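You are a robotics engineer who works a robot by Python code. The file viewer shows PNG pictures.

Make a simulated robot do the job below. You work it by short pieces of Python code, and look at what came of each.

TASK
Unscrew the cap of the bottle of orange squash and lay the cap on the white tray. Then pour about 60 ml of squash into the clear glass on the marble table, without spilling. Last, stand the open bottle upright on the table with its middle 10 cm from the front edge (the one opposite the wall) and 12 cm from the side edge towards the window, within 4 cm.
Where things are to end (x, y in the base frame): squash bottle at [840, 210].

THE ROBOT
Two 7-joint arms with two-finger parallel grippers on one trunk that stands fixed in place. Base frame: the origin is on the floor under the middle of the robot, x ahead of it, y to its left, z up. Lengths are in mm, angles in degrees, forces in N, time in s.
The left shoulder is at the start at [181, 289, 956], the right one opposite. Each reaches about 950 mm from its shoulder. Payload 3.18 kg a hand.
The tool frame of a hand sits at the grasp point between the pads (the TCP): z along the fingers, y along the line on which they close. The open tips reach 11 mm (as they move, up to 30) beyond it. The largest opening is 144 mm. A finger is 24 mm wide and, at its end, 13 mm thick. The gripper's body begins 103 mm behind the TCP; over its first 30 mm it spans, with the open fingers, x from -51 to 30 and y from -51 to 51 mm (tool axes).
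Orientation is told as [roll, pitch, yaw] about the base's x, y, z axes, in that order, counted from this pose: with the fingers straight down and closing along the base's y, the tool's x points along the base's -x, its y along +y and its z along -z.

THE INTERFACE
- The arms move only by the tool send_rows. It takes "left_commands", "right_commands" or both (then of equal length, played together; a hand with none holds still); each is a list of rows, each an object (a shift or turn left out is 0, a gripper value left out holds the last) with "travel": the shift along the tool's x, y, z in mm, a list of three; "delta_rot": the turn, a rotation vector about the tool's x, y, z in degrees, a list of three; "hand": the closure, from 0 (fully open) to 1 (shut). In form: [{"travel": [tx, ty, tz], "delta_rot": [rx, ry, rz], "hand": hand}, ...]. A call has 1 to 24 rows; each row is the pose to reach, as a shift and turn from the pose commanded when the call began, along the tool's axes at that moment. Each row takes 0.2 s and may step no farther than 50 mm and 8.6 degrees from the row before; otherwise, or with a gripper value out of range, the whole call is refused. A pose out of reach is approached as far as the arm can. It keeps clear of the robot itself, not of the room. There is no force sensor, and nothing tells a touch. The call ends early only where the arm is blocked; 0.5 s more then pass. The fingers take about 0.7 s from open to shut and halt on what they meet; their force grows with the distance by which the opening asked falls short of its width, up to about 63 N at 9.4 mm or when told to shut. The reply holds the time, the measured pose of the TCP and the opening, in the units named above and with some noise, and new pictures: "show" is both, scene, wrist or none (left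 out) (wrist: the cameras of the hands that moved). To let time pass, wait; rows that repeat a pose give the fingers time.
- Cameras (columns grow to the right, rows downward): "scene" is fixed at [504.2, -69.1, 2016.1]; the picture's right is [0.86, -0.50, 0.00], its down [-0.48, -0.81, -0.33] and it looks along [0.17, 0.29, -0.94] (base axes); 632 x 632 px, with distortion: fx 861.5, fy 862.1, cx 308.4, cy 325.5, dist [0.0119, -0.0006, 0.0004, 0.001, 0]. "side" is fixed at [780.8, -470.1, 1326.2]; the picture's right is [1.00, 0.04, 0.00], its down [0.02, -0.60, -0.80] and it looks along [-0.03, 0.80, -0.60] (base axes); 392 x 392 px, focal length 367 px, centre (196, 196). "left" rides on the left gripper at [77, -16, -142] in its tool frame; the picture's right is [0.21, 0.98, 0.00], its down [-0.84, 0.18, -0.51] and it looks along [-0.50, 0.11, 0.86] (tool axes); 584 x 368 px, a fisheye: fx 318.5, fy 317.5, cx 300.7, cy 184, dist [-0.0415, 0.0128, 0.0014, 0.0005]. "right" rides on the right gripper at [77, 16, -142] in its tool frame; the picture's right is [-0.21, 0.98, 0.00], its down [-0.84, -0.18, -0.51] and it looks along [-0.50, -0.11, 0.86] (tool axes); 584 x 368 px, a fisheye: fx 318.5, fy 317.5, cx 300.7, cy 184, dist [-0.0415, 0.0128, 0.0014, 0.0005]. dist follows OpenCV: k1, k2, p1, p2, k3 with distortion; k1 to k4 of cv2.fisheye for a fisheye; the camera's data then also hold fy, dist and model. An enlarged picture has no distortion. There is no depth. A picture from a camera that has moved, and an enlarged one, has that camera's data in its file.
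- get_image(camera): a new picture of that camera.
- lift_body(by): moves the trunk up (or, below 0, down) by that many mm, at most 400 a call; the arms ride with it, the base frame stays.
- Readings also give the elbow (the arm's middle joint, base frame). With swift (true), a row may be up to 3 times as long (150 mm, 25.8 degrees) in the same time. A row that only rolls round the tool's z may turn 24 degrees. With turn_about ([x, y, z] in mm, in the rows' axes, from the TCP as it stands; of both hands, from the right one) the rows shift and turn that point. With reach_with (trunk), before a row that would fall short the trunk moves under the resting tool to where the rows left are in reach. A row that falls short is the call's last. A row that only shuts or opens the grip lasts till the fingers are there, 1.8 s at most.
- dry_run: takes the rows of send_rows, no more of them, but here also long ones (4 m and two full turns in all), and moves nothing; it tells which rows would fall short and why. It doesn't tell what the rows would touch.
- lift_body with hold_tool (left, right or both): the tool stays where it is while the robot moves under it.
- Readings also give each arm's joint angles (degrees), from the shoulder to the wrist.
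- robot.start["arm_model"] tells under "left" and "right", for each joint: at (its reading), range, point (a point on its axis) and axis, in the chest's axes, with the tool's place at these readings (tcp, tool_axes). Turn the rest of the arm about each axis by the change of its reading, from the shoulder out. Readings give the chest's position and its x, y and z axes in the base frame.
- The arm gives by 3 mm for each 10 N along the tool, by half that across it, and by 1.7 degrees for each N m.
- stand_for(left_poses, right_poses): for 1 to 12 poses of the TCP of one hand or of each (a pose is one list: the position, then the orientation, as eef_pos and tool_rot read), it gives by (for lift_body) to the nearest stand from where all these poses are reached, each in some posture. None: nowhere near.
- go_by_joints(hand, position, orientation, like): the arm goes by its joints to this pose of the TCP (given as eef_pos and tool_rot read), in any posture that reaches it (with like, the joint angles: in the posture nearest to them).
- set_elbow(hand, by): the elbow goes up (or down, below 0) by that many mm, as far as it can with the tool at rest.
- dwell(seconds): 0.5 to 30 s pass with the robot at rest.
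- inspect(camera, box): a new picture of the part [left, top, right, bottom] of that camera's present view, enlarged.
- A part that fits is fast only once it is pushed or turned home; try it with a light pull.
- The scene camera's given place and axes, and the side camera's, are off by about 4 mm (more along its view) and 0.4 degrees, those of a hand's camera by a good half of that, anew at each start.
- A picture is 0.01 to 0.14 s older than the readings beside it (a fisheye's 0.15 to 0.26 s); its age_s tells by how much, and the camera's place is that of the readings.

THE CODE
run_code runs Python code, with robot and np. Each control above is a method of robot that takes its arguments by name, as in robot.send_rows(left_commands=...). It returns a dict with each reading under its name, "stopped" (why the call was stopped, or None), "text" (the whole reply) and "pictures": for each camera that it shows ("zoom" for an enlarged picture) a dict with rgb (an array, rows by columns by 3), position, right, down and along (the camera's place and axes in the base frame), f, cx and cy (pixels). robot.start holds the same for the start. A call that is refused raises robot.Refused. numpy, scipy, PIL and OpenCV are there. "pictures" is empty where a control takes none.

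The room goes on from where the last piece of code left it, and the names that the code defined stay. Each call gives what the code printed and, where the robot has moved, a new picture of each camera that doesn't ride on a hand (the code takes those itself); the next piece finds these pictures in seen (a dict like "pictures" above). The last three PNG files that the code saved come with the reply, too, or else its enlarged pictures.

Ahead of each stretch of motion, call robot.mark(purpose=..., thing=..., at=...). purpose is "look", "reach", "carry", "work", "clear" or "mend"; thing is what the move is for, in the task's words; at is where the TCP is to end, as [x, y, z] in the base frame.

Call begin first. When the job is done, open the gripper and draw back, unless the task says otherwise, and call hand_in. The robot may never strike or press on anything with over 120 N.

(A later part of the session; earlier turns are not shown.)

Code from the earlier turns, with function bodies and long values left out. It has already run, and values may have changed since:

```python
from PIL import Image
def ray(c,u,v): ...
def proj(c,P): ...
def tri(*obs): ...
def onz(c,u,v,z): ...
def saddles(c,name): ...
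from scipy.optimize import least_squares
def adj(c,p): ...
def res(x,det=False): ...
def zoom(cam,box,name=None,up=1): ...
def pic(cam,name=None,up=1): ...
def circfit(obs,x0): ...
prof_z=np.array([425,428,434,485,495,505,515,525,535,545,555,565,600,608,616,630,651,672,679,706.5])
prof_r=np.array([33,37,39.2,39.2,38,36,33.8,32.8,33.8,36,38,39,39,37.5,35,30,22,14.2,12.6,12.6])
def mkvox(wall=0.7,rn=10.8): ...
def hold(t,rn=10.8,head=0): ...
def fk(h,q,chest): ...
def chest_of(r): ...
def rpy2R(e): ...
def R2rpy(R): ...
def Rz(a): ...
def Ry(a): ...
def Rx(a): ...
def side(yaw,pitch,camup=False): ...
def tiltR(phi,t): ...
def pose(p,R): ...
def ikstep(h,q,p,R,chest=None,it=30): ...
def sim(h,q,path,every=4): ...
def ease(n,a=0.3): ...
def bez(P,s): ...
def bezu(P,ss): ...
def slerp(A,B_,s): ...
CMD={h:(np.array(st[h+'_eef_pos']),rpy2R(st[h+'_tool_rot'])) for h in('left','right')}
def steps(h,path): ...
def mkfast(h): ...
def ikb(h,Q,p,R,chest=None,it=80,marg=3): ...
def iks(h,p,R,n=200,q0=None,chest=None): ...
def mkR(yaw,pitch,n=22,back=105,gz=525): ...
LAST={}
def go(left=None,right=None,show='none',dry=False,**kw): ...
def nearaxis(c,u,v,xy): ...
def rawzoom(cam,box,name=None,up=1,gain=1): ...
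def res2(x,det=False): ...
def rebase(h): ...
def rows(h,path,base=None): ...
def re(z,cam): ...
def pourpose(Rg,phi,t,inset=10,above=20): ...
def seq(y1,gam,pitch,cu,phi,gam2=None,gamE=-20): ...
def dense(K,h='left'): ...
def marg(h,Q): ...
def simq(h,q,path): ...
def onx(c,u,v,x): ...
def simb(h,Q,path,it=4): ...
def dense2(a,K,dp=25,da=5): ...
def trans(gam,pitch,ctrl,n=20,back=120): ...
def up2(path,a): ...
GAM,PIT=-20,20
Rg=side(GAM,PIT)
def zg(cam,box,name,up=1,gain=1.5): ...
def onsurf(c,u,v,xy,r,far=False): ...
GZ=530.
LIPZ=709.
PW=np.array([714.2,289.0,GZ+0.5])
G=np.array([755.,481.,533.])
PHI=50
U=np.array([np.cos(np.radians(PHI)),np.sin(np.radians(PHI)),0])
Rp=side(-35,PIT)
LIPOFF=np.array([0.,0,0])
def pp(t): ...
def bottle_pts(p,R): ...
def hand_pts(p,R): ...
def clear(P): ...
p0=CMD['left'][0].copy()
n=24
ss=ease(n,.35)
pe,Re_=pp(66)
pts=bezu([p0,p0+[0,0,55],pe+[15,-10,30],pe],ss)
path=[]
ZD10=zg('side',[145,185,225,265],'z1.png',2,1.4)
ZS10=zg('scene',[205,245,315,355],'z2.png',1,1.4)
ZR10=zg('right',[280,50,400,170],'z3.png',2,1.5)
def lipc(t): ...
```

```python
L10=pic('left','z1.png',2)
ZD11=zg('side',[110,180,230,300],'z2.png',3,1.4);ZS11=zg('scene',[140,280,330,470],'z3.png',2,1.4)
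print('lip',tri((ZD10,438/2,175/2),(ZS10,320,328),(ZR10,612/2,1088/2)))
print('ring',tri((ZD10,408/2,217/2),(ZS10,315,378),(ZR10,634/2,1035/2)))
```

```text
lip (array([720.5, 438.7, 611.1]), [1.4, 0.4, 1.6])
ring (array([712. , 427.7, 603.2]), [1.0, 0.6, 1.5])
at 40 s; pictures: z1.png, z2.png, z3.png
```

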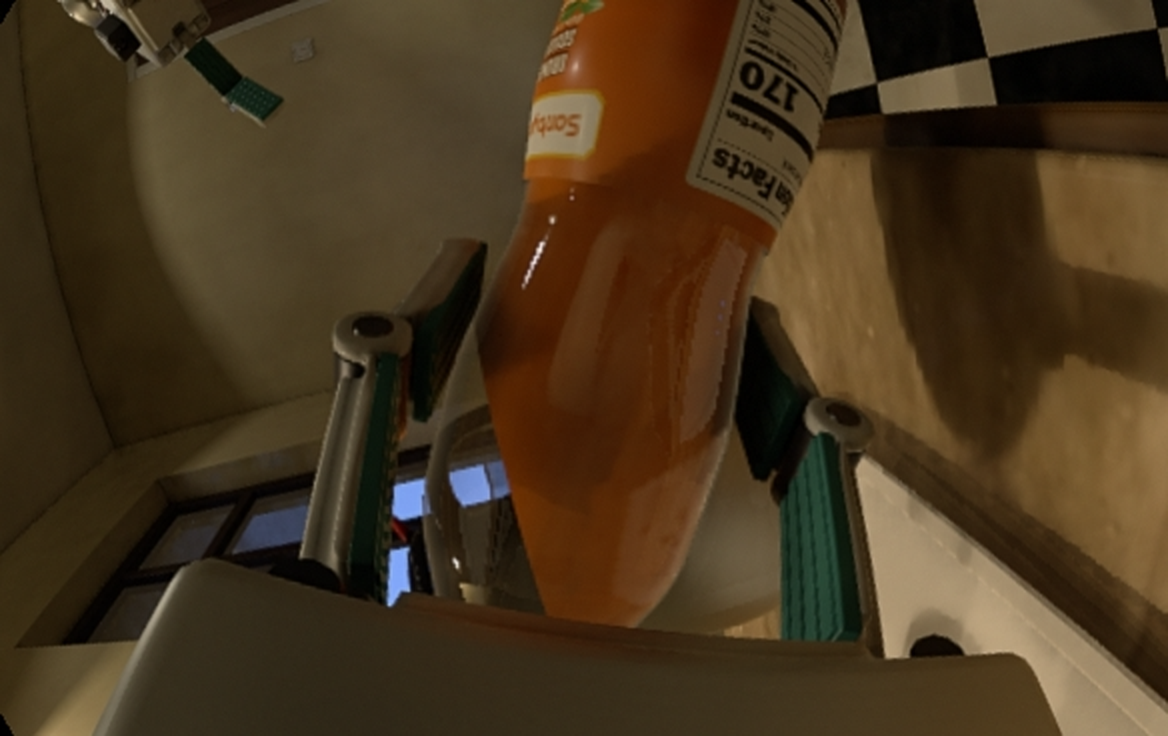

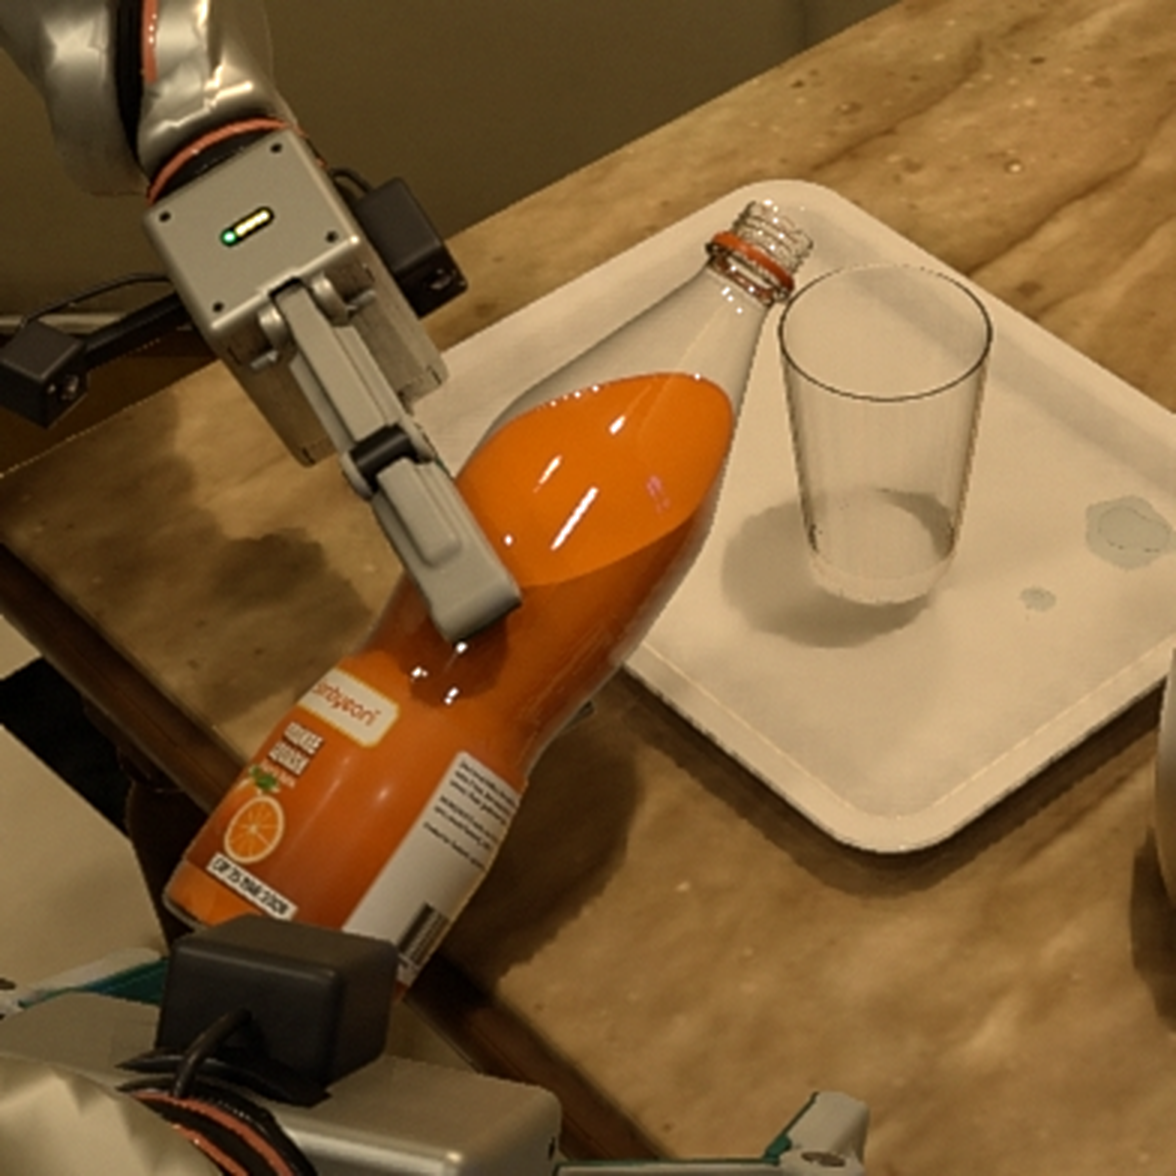

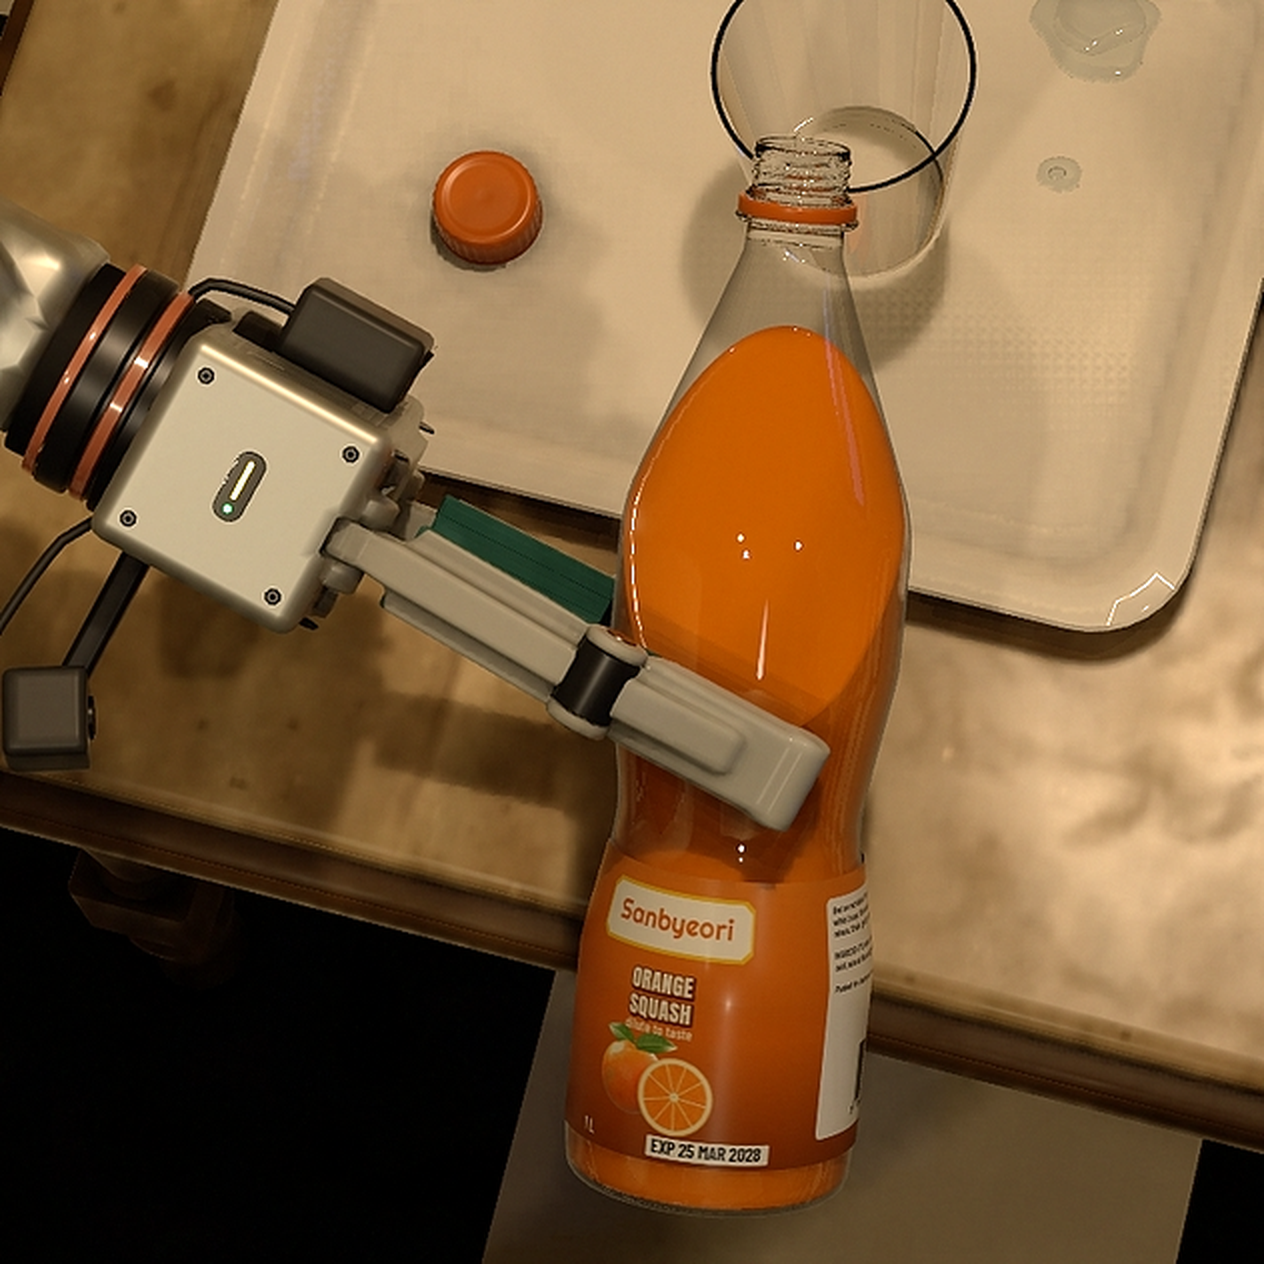

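```python
pc,Rc_=CMD['left']
La=zoom('left',[220,0,440,220])
robot.mark(purpose='mend',thing='squash bottle',at=[float(x) for x in pc])
r=go([(pc,Rc_,1.0)]*2)
Lb=zoom('left',[220,0,440,220])
Image.fromarray(np.hstack([La['rgb'],Lb['rgb']])).save('z1.png')
ZD10=zg('side',[145,185,225,265],'z2.png',2,1.4);ZS11=zg('scene',[140,280,330,470],'z3.png',2,1.4)
print(r['text'])
```

```text
left [634.3, 338.0, 539.1] err [-0.9 -0.2 -0.1] [0.  0.2 0. ] w 74.3 [86.5, 70.4, -95.7, 89.3, 13.6, 48.6, 85.6]
t 40.5 stopped None
time: 40.5
left_eef_pos: [634.3, 338.0, 539.1]
left_tool_rot: [-76.6, -20.6, 28.6]
left_gripper_width: 74.3
left_joint angles: [86.5, 70.4, -95.7, 89.3, 13.6, 48.6, 85.6]
left_elbow: [290.2, 623.2, 845.2]
right_eef_pos: [678.3, 15.4, 714.3]
right_tool_rot: [-0.3, -49.9, 78.1]
right_gripper_width: 144.1
right_joint angles: [161.3, 16.0, -145.2, 104.8, -123.3, -15.7, -122.9]
right_elbow: [502.7, -371.2, 1114.4]
left joints allow a turn about the tool's z of: [300.0, -110.0]
trunk travel left (down, up): [-50.0, 319.0]
chest position: [167.6, -0.5, 967.8]
chest axes: [[0.757, -0.0002, -0.6534], [0.0, 1.0, -0.0003], [0.6534, 0.0002, 0.757]]
at 41 s; pictures: scene, side, z1.png, z2.png, z3.png
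```

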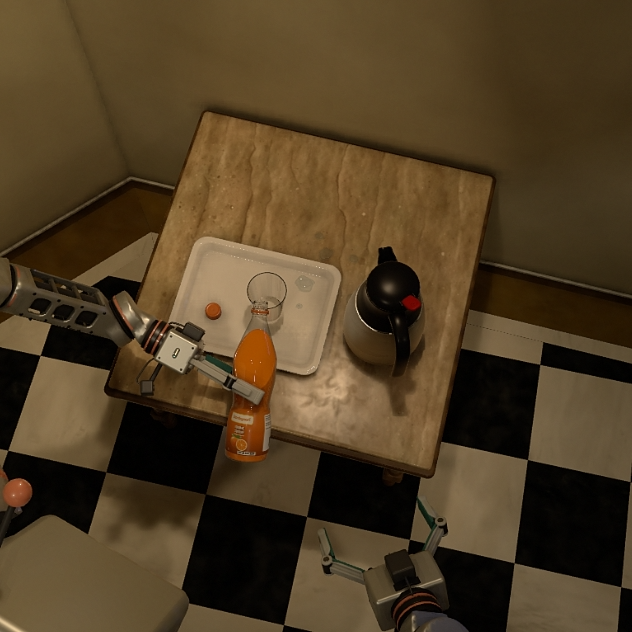

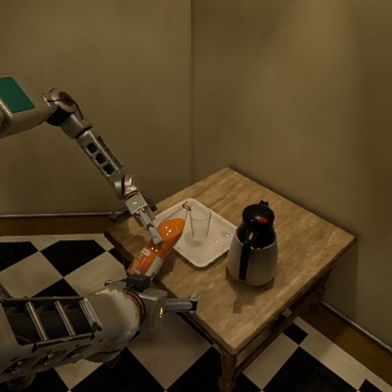

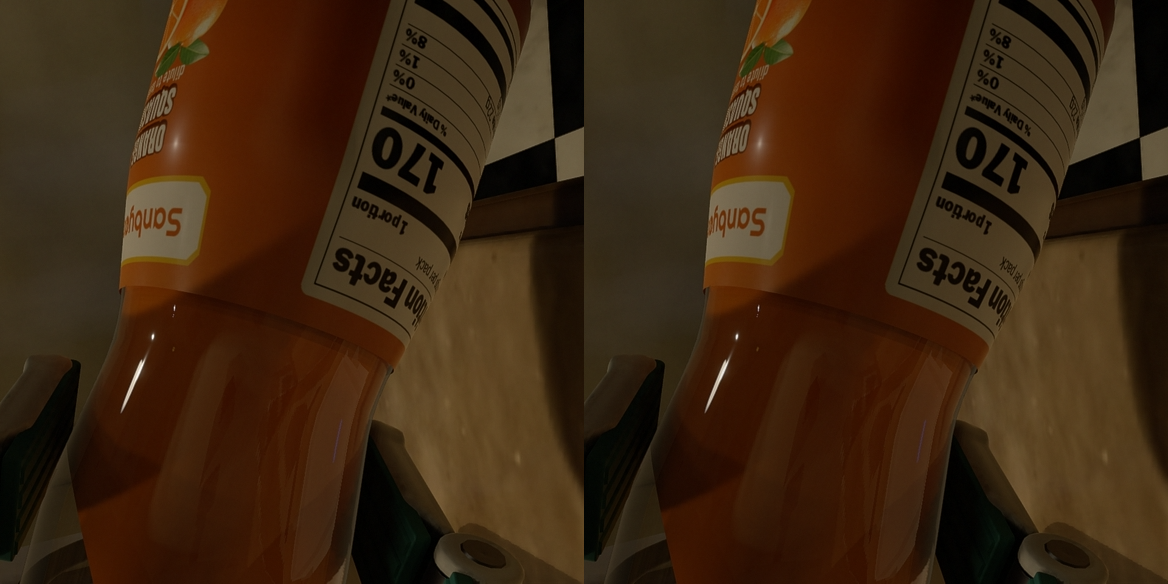

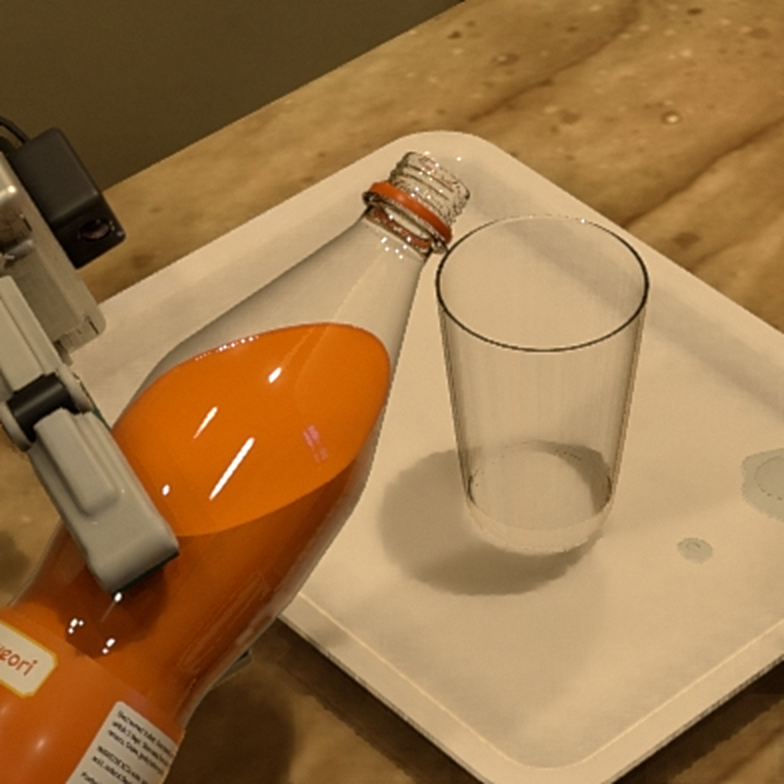

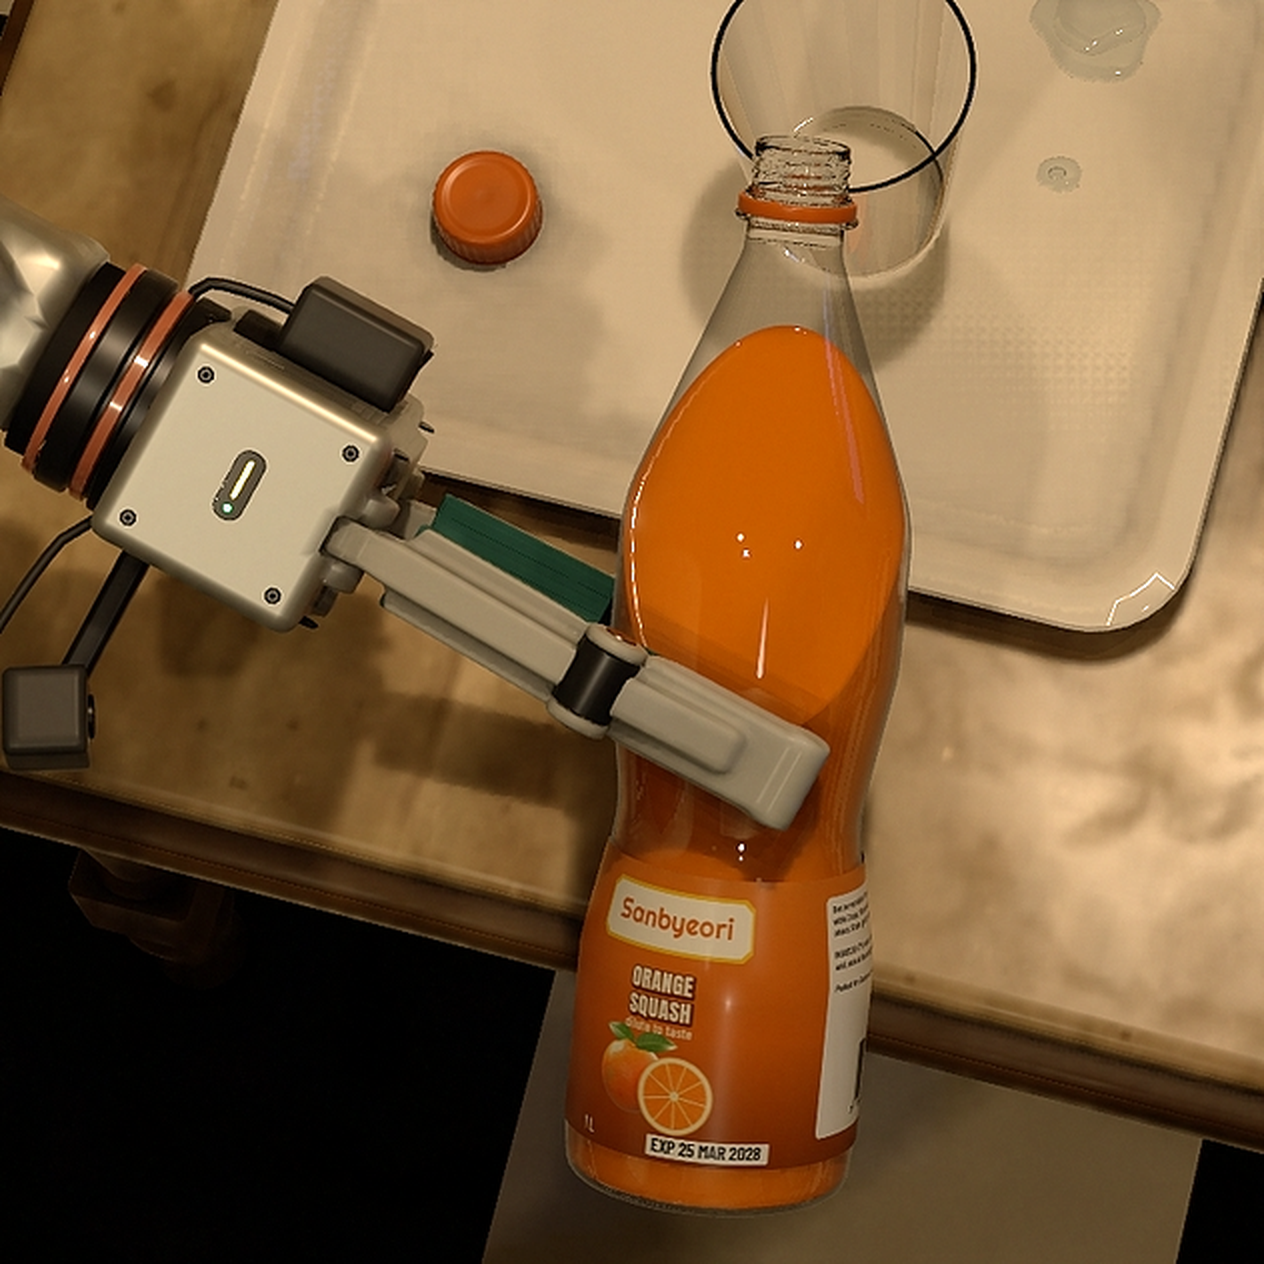

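```python
# profile by distance s from the lip
ps=np.array([0,27,30,35,63,98,104,112,126,140,151,163,178,191,205,222,234,272,278,281.]);pr_=np.array([12.8,12.8,12.9,14.3,25,37.2,38.3,38.9,38.8,37.7,35.8,33.6,32.2,33.6,36.3,38.5,39,39,37,33])
def axdir(t,ph): return np.array([np.sin(np.radians(t))*np.cos(np.radians(ph)),np.sin(np.radians(t))*np.sin(np.radians(ph)),np.cos(np.radians(t))])
def fitb(sils,pts,x0):
    def f(x):
        a=axdir(x[3],x[4]);r=[]
        for c,s,P in sils:
            for u,v in P:
                o,d=ray(c,u/s,v/s);t0=(x[:3]-120*a-o)@d;Q=o+np.outer(t0+np.arange(-200,200,.5),d)-x[:3]
                ax=-Q@a;rad=np.linalg.norm(Q+np.outer(ax,a),axis=1);r.append((rad-np.interp(ax,ps,pr_)).min())
        for c,s,sl,(u,v) in pts:
            o,d=ray(c,u/s,v/s);w=x[:3]-sl*a-o;r+=list(1.5*(w-(w@d)*d))
        return np.array(r)
    s=least_squares(f,x0,diff_step=1e-4,loss='soft_l1');return s.x,np.sqrt((s.fun**2).mean())
sils=[(ZS11,2,[(690,352),(640,455),(620,540),(615,800),(580,940),(567,1130),(872,365),(900,470),(911,560),(898,690),(866,810),(873,930),(856,1140)]),
(ZD10,2,[(260,290),(165,360),(398,370),(362,505),(285,610),(185,725)]),
(ZR10,2,[(578,820),(566,690),(620,500),(735,240),(770,10),(820,920),(930,815),(1050,540),(1100,385)])]
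xb,e=fitb(sils,[(ZD10,2,0,(438,175)),(ZS10,1,0,(320,328)),(ZR10,2,0,(612,1088))],[720,439,611,61,50]);print(xb.round(1),e)
pc,Rc_=CMD['left'];ab=axdir(xb[3],xb[4])
LIPT=Rc_.T@(xb[:3]-pc);AXT=Rc_.T@ab
print('lip in tool',LIPT.round(1),'axis in tool',AXT.round(3),'nominal',(Rg.T@[0,0,1]).round(3),'s of TCP',LIPT@AXT,'off axis',(LIPT-(LIPT@AXT)*AXT).round(1))
print('liquid tip',tri((ZS11,793/2,326/2),(ZD10,378/2,343/2)))
# level from the outline of the surface
def surfz(c,s,u,v):
    o,d=ray(c,u/s,v/s);Q=o+np.outer(np.arange(300,1700,.2),d);W=Q-xb[:3];ax=-W@ab;g=np.linalg.norm(W+np.outer(ax,ab),axis=1)-(np.interp(ax,ps,pr_)-.6);i=np.where((g<0)&(ax>0)&(ax<281))[0];return Q[i[0],2].round(1),Q[i[-1],2].round(1)
print([surfz(ZS11,2,793,326),surfz(ZD10,2,340,324),surfz(ZD10,2,250,525),surfz(ZR10,2,750,645),surfz(ZR10,2,650,848)])
g=np.arange(-39.5,40,1.);X,Y,Ss=np.meshgrid(g,g,np.arange(.5,279,1.),indexing='ij')
rr=np.where(Ss<29,10.8,np.interp(Ss,ps,pr_)-0.6);m=X**2+Y**2<rr**2;VX,VS=X[m],Ss[m]
V0=(VS>709-611).sum()/1000
def lev(t,V): h=-VS*np.cos(np.radians(t))-VX*np.sin(np.radians(t));return np.partition(h,int(V*1000))[int(V*1000)]
print('V0',V0,'level now',xb[2]+lev(xb[3],V0))
for t in(70,74,76,77,78,79,80,81,82,83): print(t,'head',[round(lev(t,V0-v)+10.8*np.sin(np.radians(t)),1) for v in(0,30,60)])
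```

```text
[720.9 438.8 611.3  61.5  53.5] 1.2547392693275772
lip in tool [-141.   -12.2  -51.4] axis in tool [-0.915 -0.075 -0.397] nominal [-0.94   0.    -0.342] s of TCP 150.25794352455608 off axis [-3.5 -1.   8.3]
liquid tip (array([702.2, 413.6, 560.6]), [1.3, 1.3])
[(np.float64(604.9), np.float64(569.5)), (np.float64(598.5), np.float64(569.0)), (np.float64(568.2), np.float64(519.9)), (np.float64(569.4), np.float64(539.3)), (np.float64(587.7), np.float64(569.6))]
V0 755.092 level now 569.083491538573
70 head [np.float64(-17.4), np.float64(-21.3), np.float64(-25.0)]
74 head [np.float64(-9.8), np.float64(-13.3), np.float64(-16.4)]
76 head [np.float64(-5.8), np.float64(-8.9), np.float64(-11.7)]
77 head [np.float64(-3.7), np.float64(-6.7), np.float64(-9.3)]
78 head [np.float64(-1.6), np.float64(-4.3), np.float64(-6.8)]
79 head [np.float64(0.6), np.float64(-1.9), np.float64(-4.3)]
80 head [np.float64(2.9), np.float64(0.5), np.float64(-1.7)]
81 head [np.float64(5.3), np.float64(3.1), np.float64(0.9)]
82 head [np.float64(7.8), np.float64(5.6), np.float64(3.6)]
83 head [np.float64(10.4), np.float64(8.2), np.float64(6.2)]
at 41 s; pictures: none, as the robot has not moved
```

```python
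PHI=float(xb[4]);U=np.array([np.cos(np.radians(PHI)),np.sin(np.radians(PHI)),0]);T0=float(xb[3]);Rref=Rc_.copy()
G=np.array([754.6,481.4,533.])
def pp(t,inset=None,above=None):
    inset=np.interp(t,[T0,66,72,76,79],[49,28,13,9,8]) if inset is None else inset
    above=np.interp(t,[T0,66,72,76,79],[67.7,57,39,27,22]) if above is None else above
    R=tiltR(PHI,t-T0)@Rref;low=G+LIPOFF-inset*U+[0,0,above]
    return low-tiltR(PHI,t)@(12*U)-R@LIPT,R
def bottle_pts(p,R):
    a=R@AXT;e1=np.cross(a,[0.3,0.1,1]);e1/=np.linalg.norm(e1);e2=np.cross(a,e1);an=np.linspace(0,2*np.pi,24,endpoint=False)
    s_=np.arange(0,282,4.);r_=np.interp(s_,ps,pr_);r_[(s_>14)&(s_<24)]=16.5
    return np.array([p+R@LIPT-s*a+r*(np.cos(x)*e1+np.sin(x)*e2) for s,r in zip(s_,r_) for x in an])
d0=pc-pp(T0)[0];print(d0.round(1))
ss=ease(14,.35);path=[]
for s in ss:
    p,R=pp(T0+(76-T0)*s);path.append((p+d0*(1-s),R))
for x in path[::3]+[pp(t) for t in(76,79,82)]: print(x[0].round(),clear(bottle_pts(*x)),clear(hand_pts(*x)))
t=go(path+[pp(80),pp(84)],dry=True)
def lipc(t): p,R=pp(t);return p+R@LIPT
if 'every row' in t:
    robot.mark(purpose='work',thing='squash bottle, pour into the glass',at=[float(x) for x in pp(80.5)[0]])
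    r=go(path)
    ZD12=zg('side',[160,195,226,261],'z1.png',2,1.4);ZS12=zg('scene',[205,255,315,365],'z2.png',1,1.4);ZR12=zg('right',[280,50,400,170],'z3.png',2,1.5)
    print(lipc(76),proj(ZD12,lipc(76))*2,proj(ZS12,lipc(76)),proj(ZR12,lipc(76))*2)
```

```text
[-1.1  1.3  0. ]
[636. 339. 539.] (36, 60) (57, 87)
[641. 346. 539.] (37, 51) (57, 81)
[648. 355. 538.] (39, 36) (55, 74)
[653. 359. 536.] (43, 23) (47, 71)
[653. 360. 535.] (46, 17) (43, 71)
[654. 360. 535.] (46, 17) (43, 71)
[653. 360. 538.] (54, 14) (52, 72)
[653. 359. 546.] (66, 15) (58, 74)
every row is in reach [array([10.5,  4. ])]
left [652.2, 359.3, 533.8] err [-1.3 -0.8 -1.1] [ 0.1  0.1 -0.1] w 74.3 [87.5, 65.1, -98.0, 76.2, 8.7, 64.8, 96.4]
t 43.6 stopped None
[747.5147663  471.83535855 571.64354872] [[452.81978517 134.54543193]] [[347.98785503 190.49532237]] [[489.95147479 980.03369374]]
at 44 s; pictures: scene, side, z1.png, z2.png, z3.png
```

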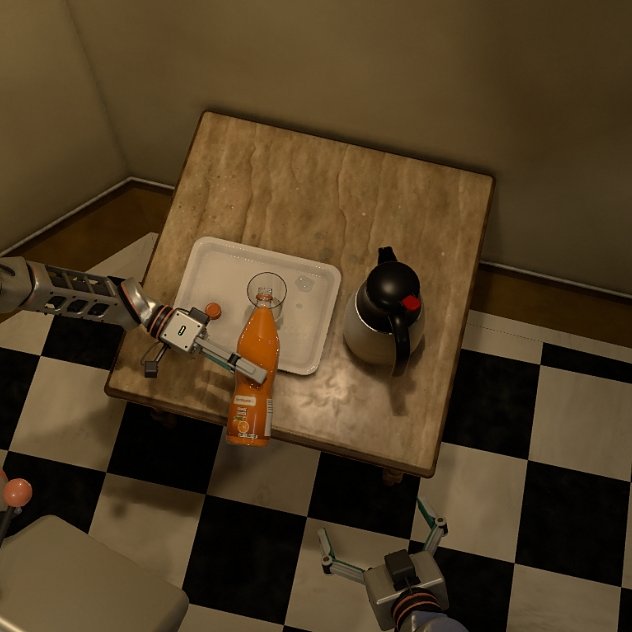

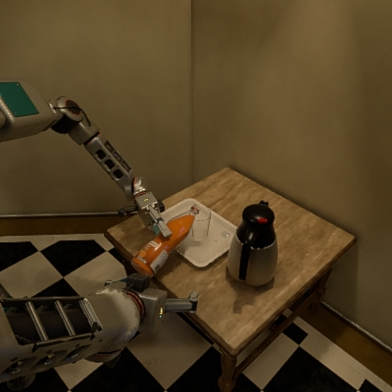

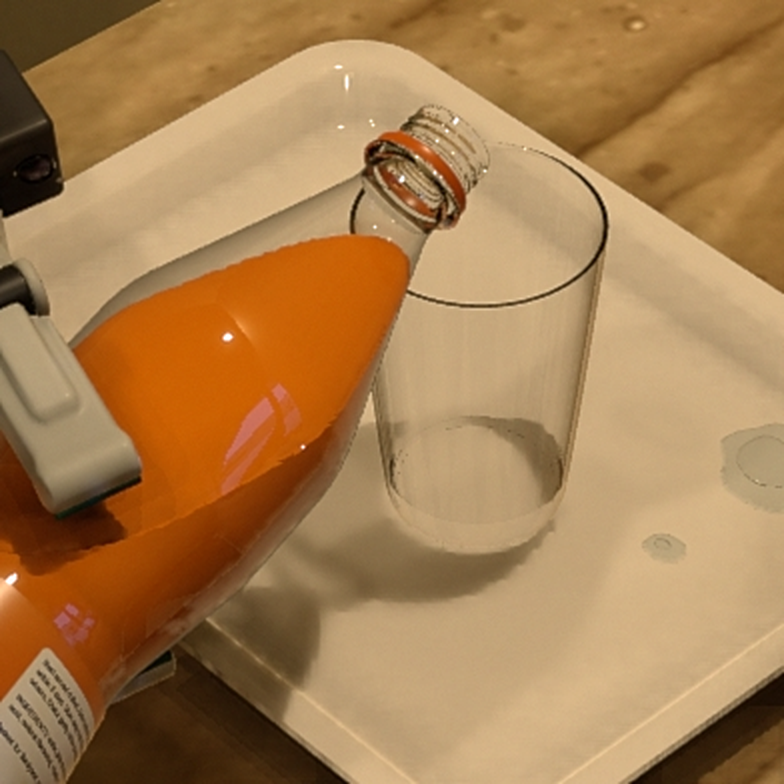

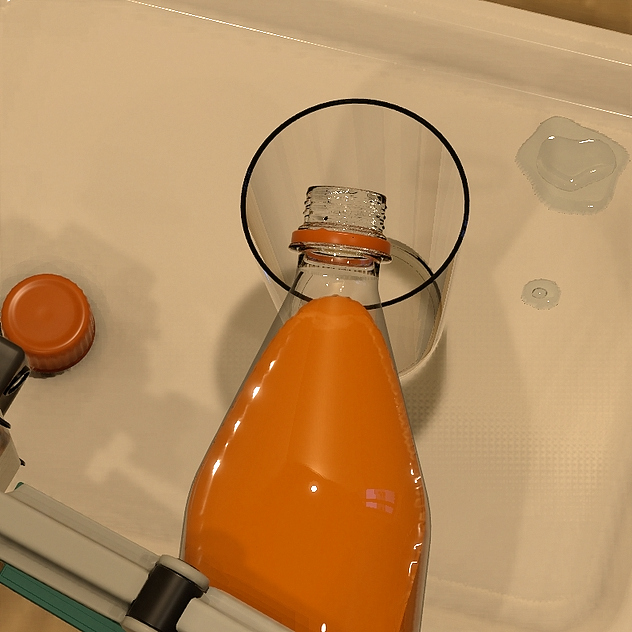

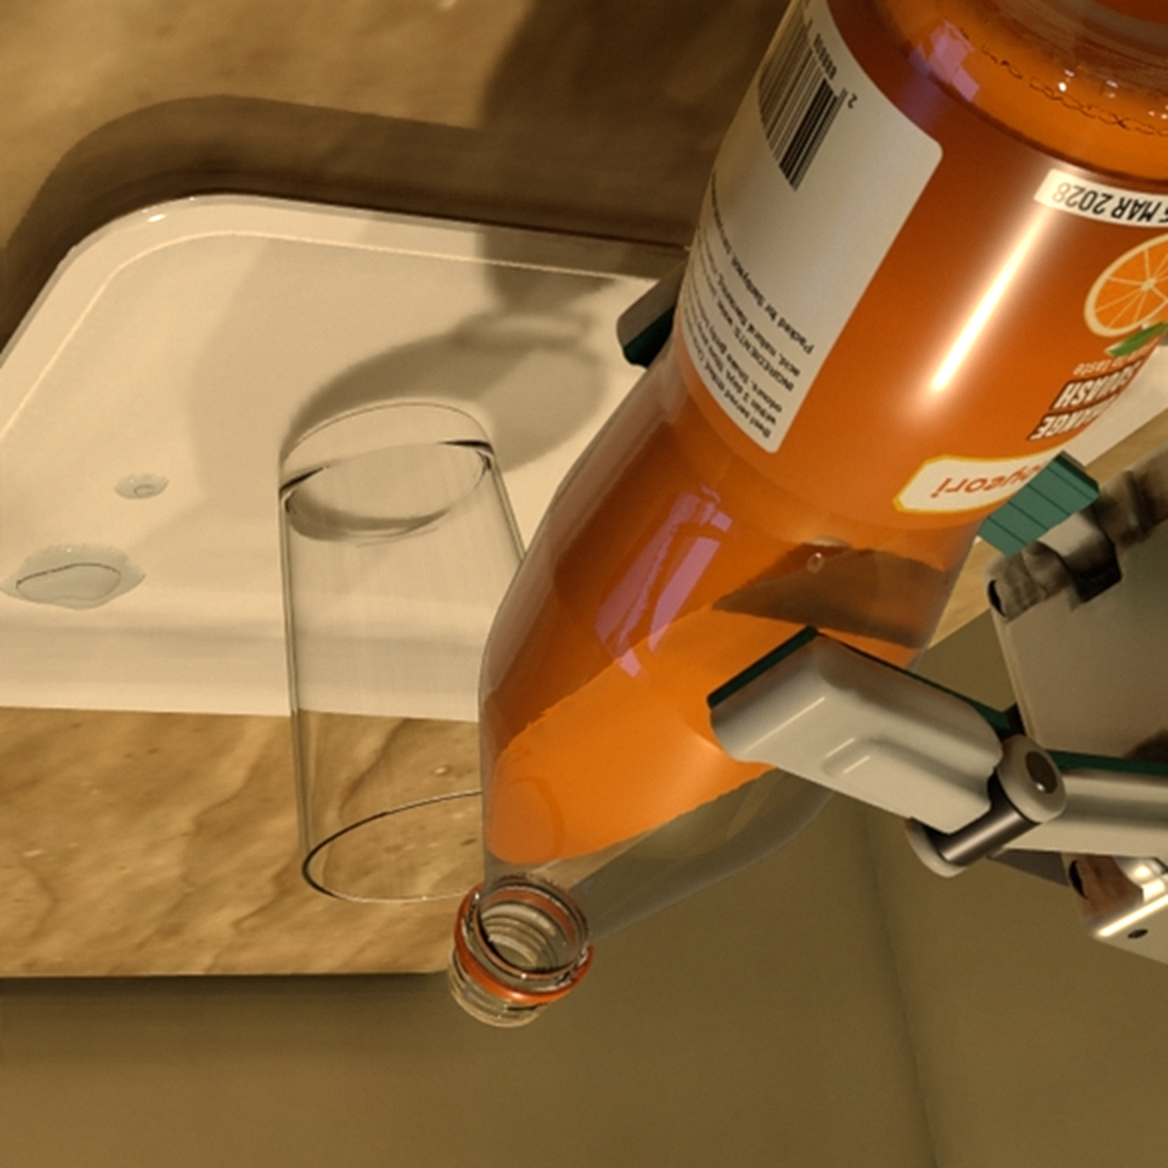

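```python
GC=np.array([754.4,481.7]);ZF=439.6
rin=lambda z:25.6+0.096*(z-440)
def vol(z): zz=np.linspace(ZF,max(z,ZF),50);return float(np.trapezoid(np.pi*rin(zz)**2,zz)/1000)
BOX=[166,192,230,256]
c0=zoom('side',BOX);zl=np.arange(430,505,1.);an=np.linspace(0.05,np.pi-.05,80)
cc=proj(c0,[*GC,460])[0,0];COLS=np.arange(int(cc-22),int(cc+32))
TAB=[]
for z in zl:
    q=proj(c0,np.c_[GC[0]+rin(z)*np.cos(an),GC[1]+rin(z)*np.sin(an),np.full(80,z)]);o=np.argsort(q[:,0]);TAB.append(np.interp(COLS,q[o,0],q[o,1]))
TAB=np.array(TAB);RB=int(proj(c0,[GC[0],GC[1]-28,428])[0,1])
def gauge():
    r=robot.inspect(camera='side',box=BOX);im=r['pictures']['zoom']['rgb'];f=im.astype(float)
    m=(f[...,2]<0.42*f[...,0])&(f[...,1]<0.68*f[...,0])
    zs_=[]
    for j,c in enumerate(COLS):
        top=int(TAB[-1,j]);col=m[top:RB,c]
        if col.sum()<12: continue
        i=np.where(col)[0][-1]
        while i>0 and col[max(0,i-3):i].any(): i-=1
        if i>0: zs_.append(np.interp(-(top+i-.5),-TAB[:,j],zl))
    z=float(np.median(zs_)) if len(zs_)>12 else None
    return z,(vol(z) if z else 0.),int(m[int(TAB[-1].max()):RB,COLS].sum()),im
print([(z,round(vol(z),1)) for z in(445,450,455,460,463,465,467,470)]);print(gauge()[:3])
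TILT=76.;LOG=[];IMS=[]
def tilt_to(t,n):
    global TILT
    r=robot.send_rows(left_commands=rows('left',[pp(TILT+(t-TILT)*s) for s in (ease(n,.4) if n>2 else np.arange(1,n+1)/n)]));LAST.update(r)
    CMD['left']=pp(t);TILT=t
    if r['stopped']: print(r['text'])
    a=rpy2R(r['left_tool_rot'])@AXT
    return r['time'],round(float(np.degrees(np.arccos(a[2]))),2),r['left_gripper_width']
robot.mark(purpose='work',thing='squash bottle, pour into the glass',at=[float(x) for x in pp(81)[0]])
for t,n in[(79,6),(79.6,3),(80.1,3),(80.6,3),(81.1,3)]:
    a=tilt_to(t,n);z,v,px,im=gauge();IMS.append(im);print(t,a,z,round(v,1),px)
    if px>40: break
Image.fromarray(np.clip(np.hstack(IMS[-3:])*1.4,0,255).astype(np.uint8)).save('z1.png')
ZR13=zg('right',[280,50,400,170],'z2.png',1,1.5)
z,v,px,im=gauge();print(z,v,px)
if v>50: print(tilt_to(76,4))
Image.fromarray(np.clip(im*1.4,0,255).astype(np.uint8)).resize((784,784),Image.LANCZOS).save('z3.png')
```

```text
[(445, 11.3), (450, 22.2), (455, 33.5), (460, 45.2), (463, 52.4), (465, 57.3), (467, 62.2), (470, 69.8)]
(None, 0.0, 0)
79 (45.8, 79.03, 74.3) None 0.0 0
79.6 (47.1, 79.84, 74.3) None 0.0 3
80.1 (48.5, 79.9, 74.3) None 0.0 221
437.78698484812054 0.0 3460
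at 50 s; pictures: scene, side, z1.png, z2.png, z3.png
```

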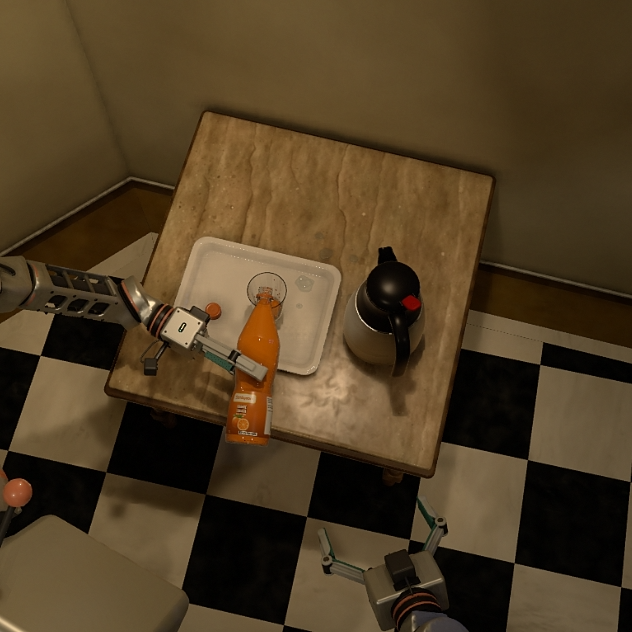

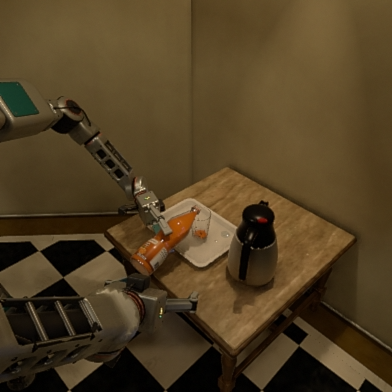

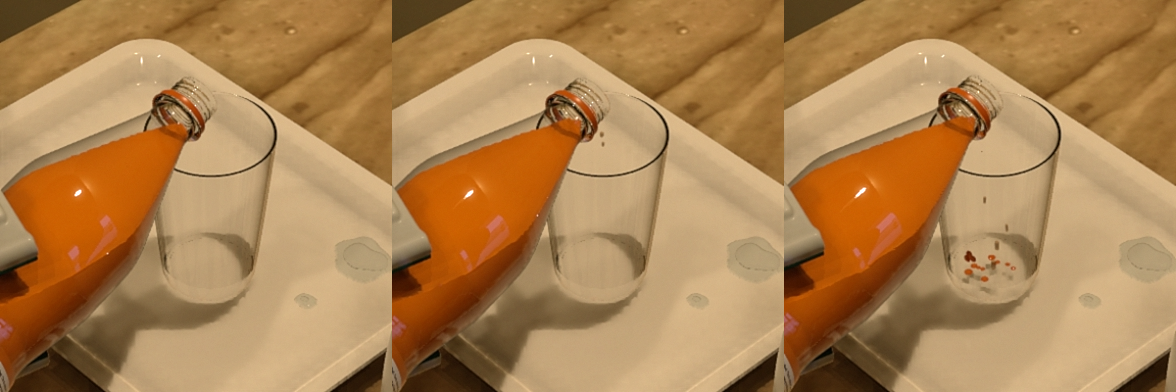

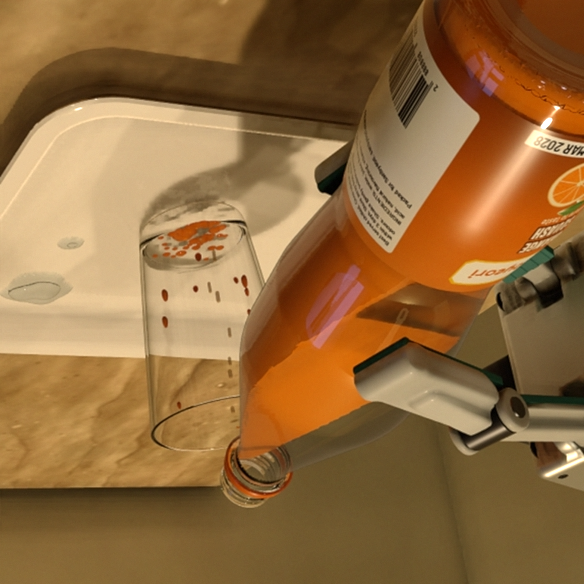

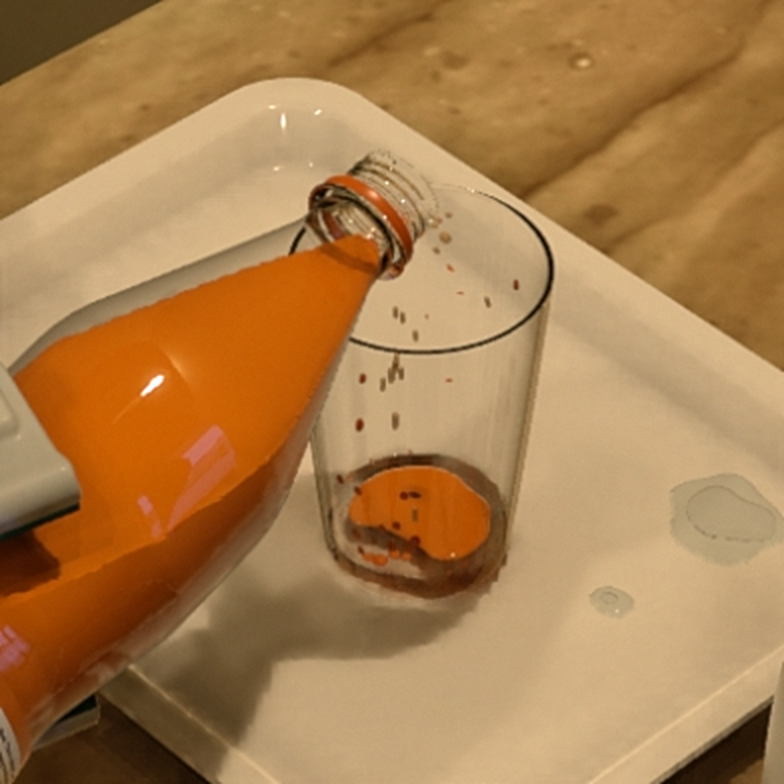

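```python
LIPOFF=3*U
IMS=[];LOG=[];vprev=None
a=tilt_to(81.2,3);print(a)
done=False
for i in range(26):
    z,v,px,im=gauge();IMS.append(im)
    dv=0 if vprev is None else max(v-vprev,0);vprev=v
    LOG.append((i,TILT,None if z is None else round(z,1),round(v,1)))
    if v+2.0*dv>=57.5 or (z is None and i>2):
        print('back',tilt_to(76,4));done=True;break
    if i>=2 and dv<1.5 and i%2==0 and TILT<82.2: print(i,tilt_to(TILT+0.3,2));vprev=None
if not done: print('back',tilt_to(76,4))
for l in LOG: print(l)
z,v,px,im=gauge();print('after',z,v)
sel=[IMS[int(k)] for k in np.linspace(0,len(IMS)-1,5)]+[im]
Image.fromarray(np.clip(np.vstack([np.hstack(sel[:3]),np.hstack(sel[3:])])*1.4,0,255).astype(np.uint8)).save('z1.png')
ZR14=zg('right',[295,80,355,140],'z2.png',2,1.5)
```

```text
(54.0, 81.1, 74.3)
4 (56.6, 81.69, 74.3)
10 (59.6, 81.86, 74.3)
12 (61.5, 81.93, 74.3)
14 (62.9, 82.22, 74.3)
back (65.9, 76.13, 74.3)
(0, 81.2, 443.5, 8.1)
(1, 81.2, 443.3, 7.7)
(2, 81.2, 444.1, 9.3)
(3, 81.2, 445.6, 12.5)
(4, 81.2, 446.3, 14.0)
(5, 81.5, 447.5, 16.8)
(6, 81.5, 451.3, 25.1)
(7, 81.5, 452.5, 27.8)
(8, 81.5, 453.6, 30.4)
(9, 81.5, 455.1, 33.7)
(10, 81.5, 454.9, 33.3)
(11, 81.8, 457.6, 39.5)
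(12, 81.8, 457.6, 39.4)
(13, 82.1, 459.4, 43.7)
(14, 82.1, 459.6, 44.2)
(15, 82.39999999999999, 461.6, 48.9)
(16, 82.39999999999999, 462.7, 51.6)
(17, 82.39999999999999, 463.2, 52.9)
(18, 82.39999999999999, 464.5, 56.1)
after 465.10047100669897 57.51803129501855
at 67 s; pictures: scene, side, z1.png, z2.png
```

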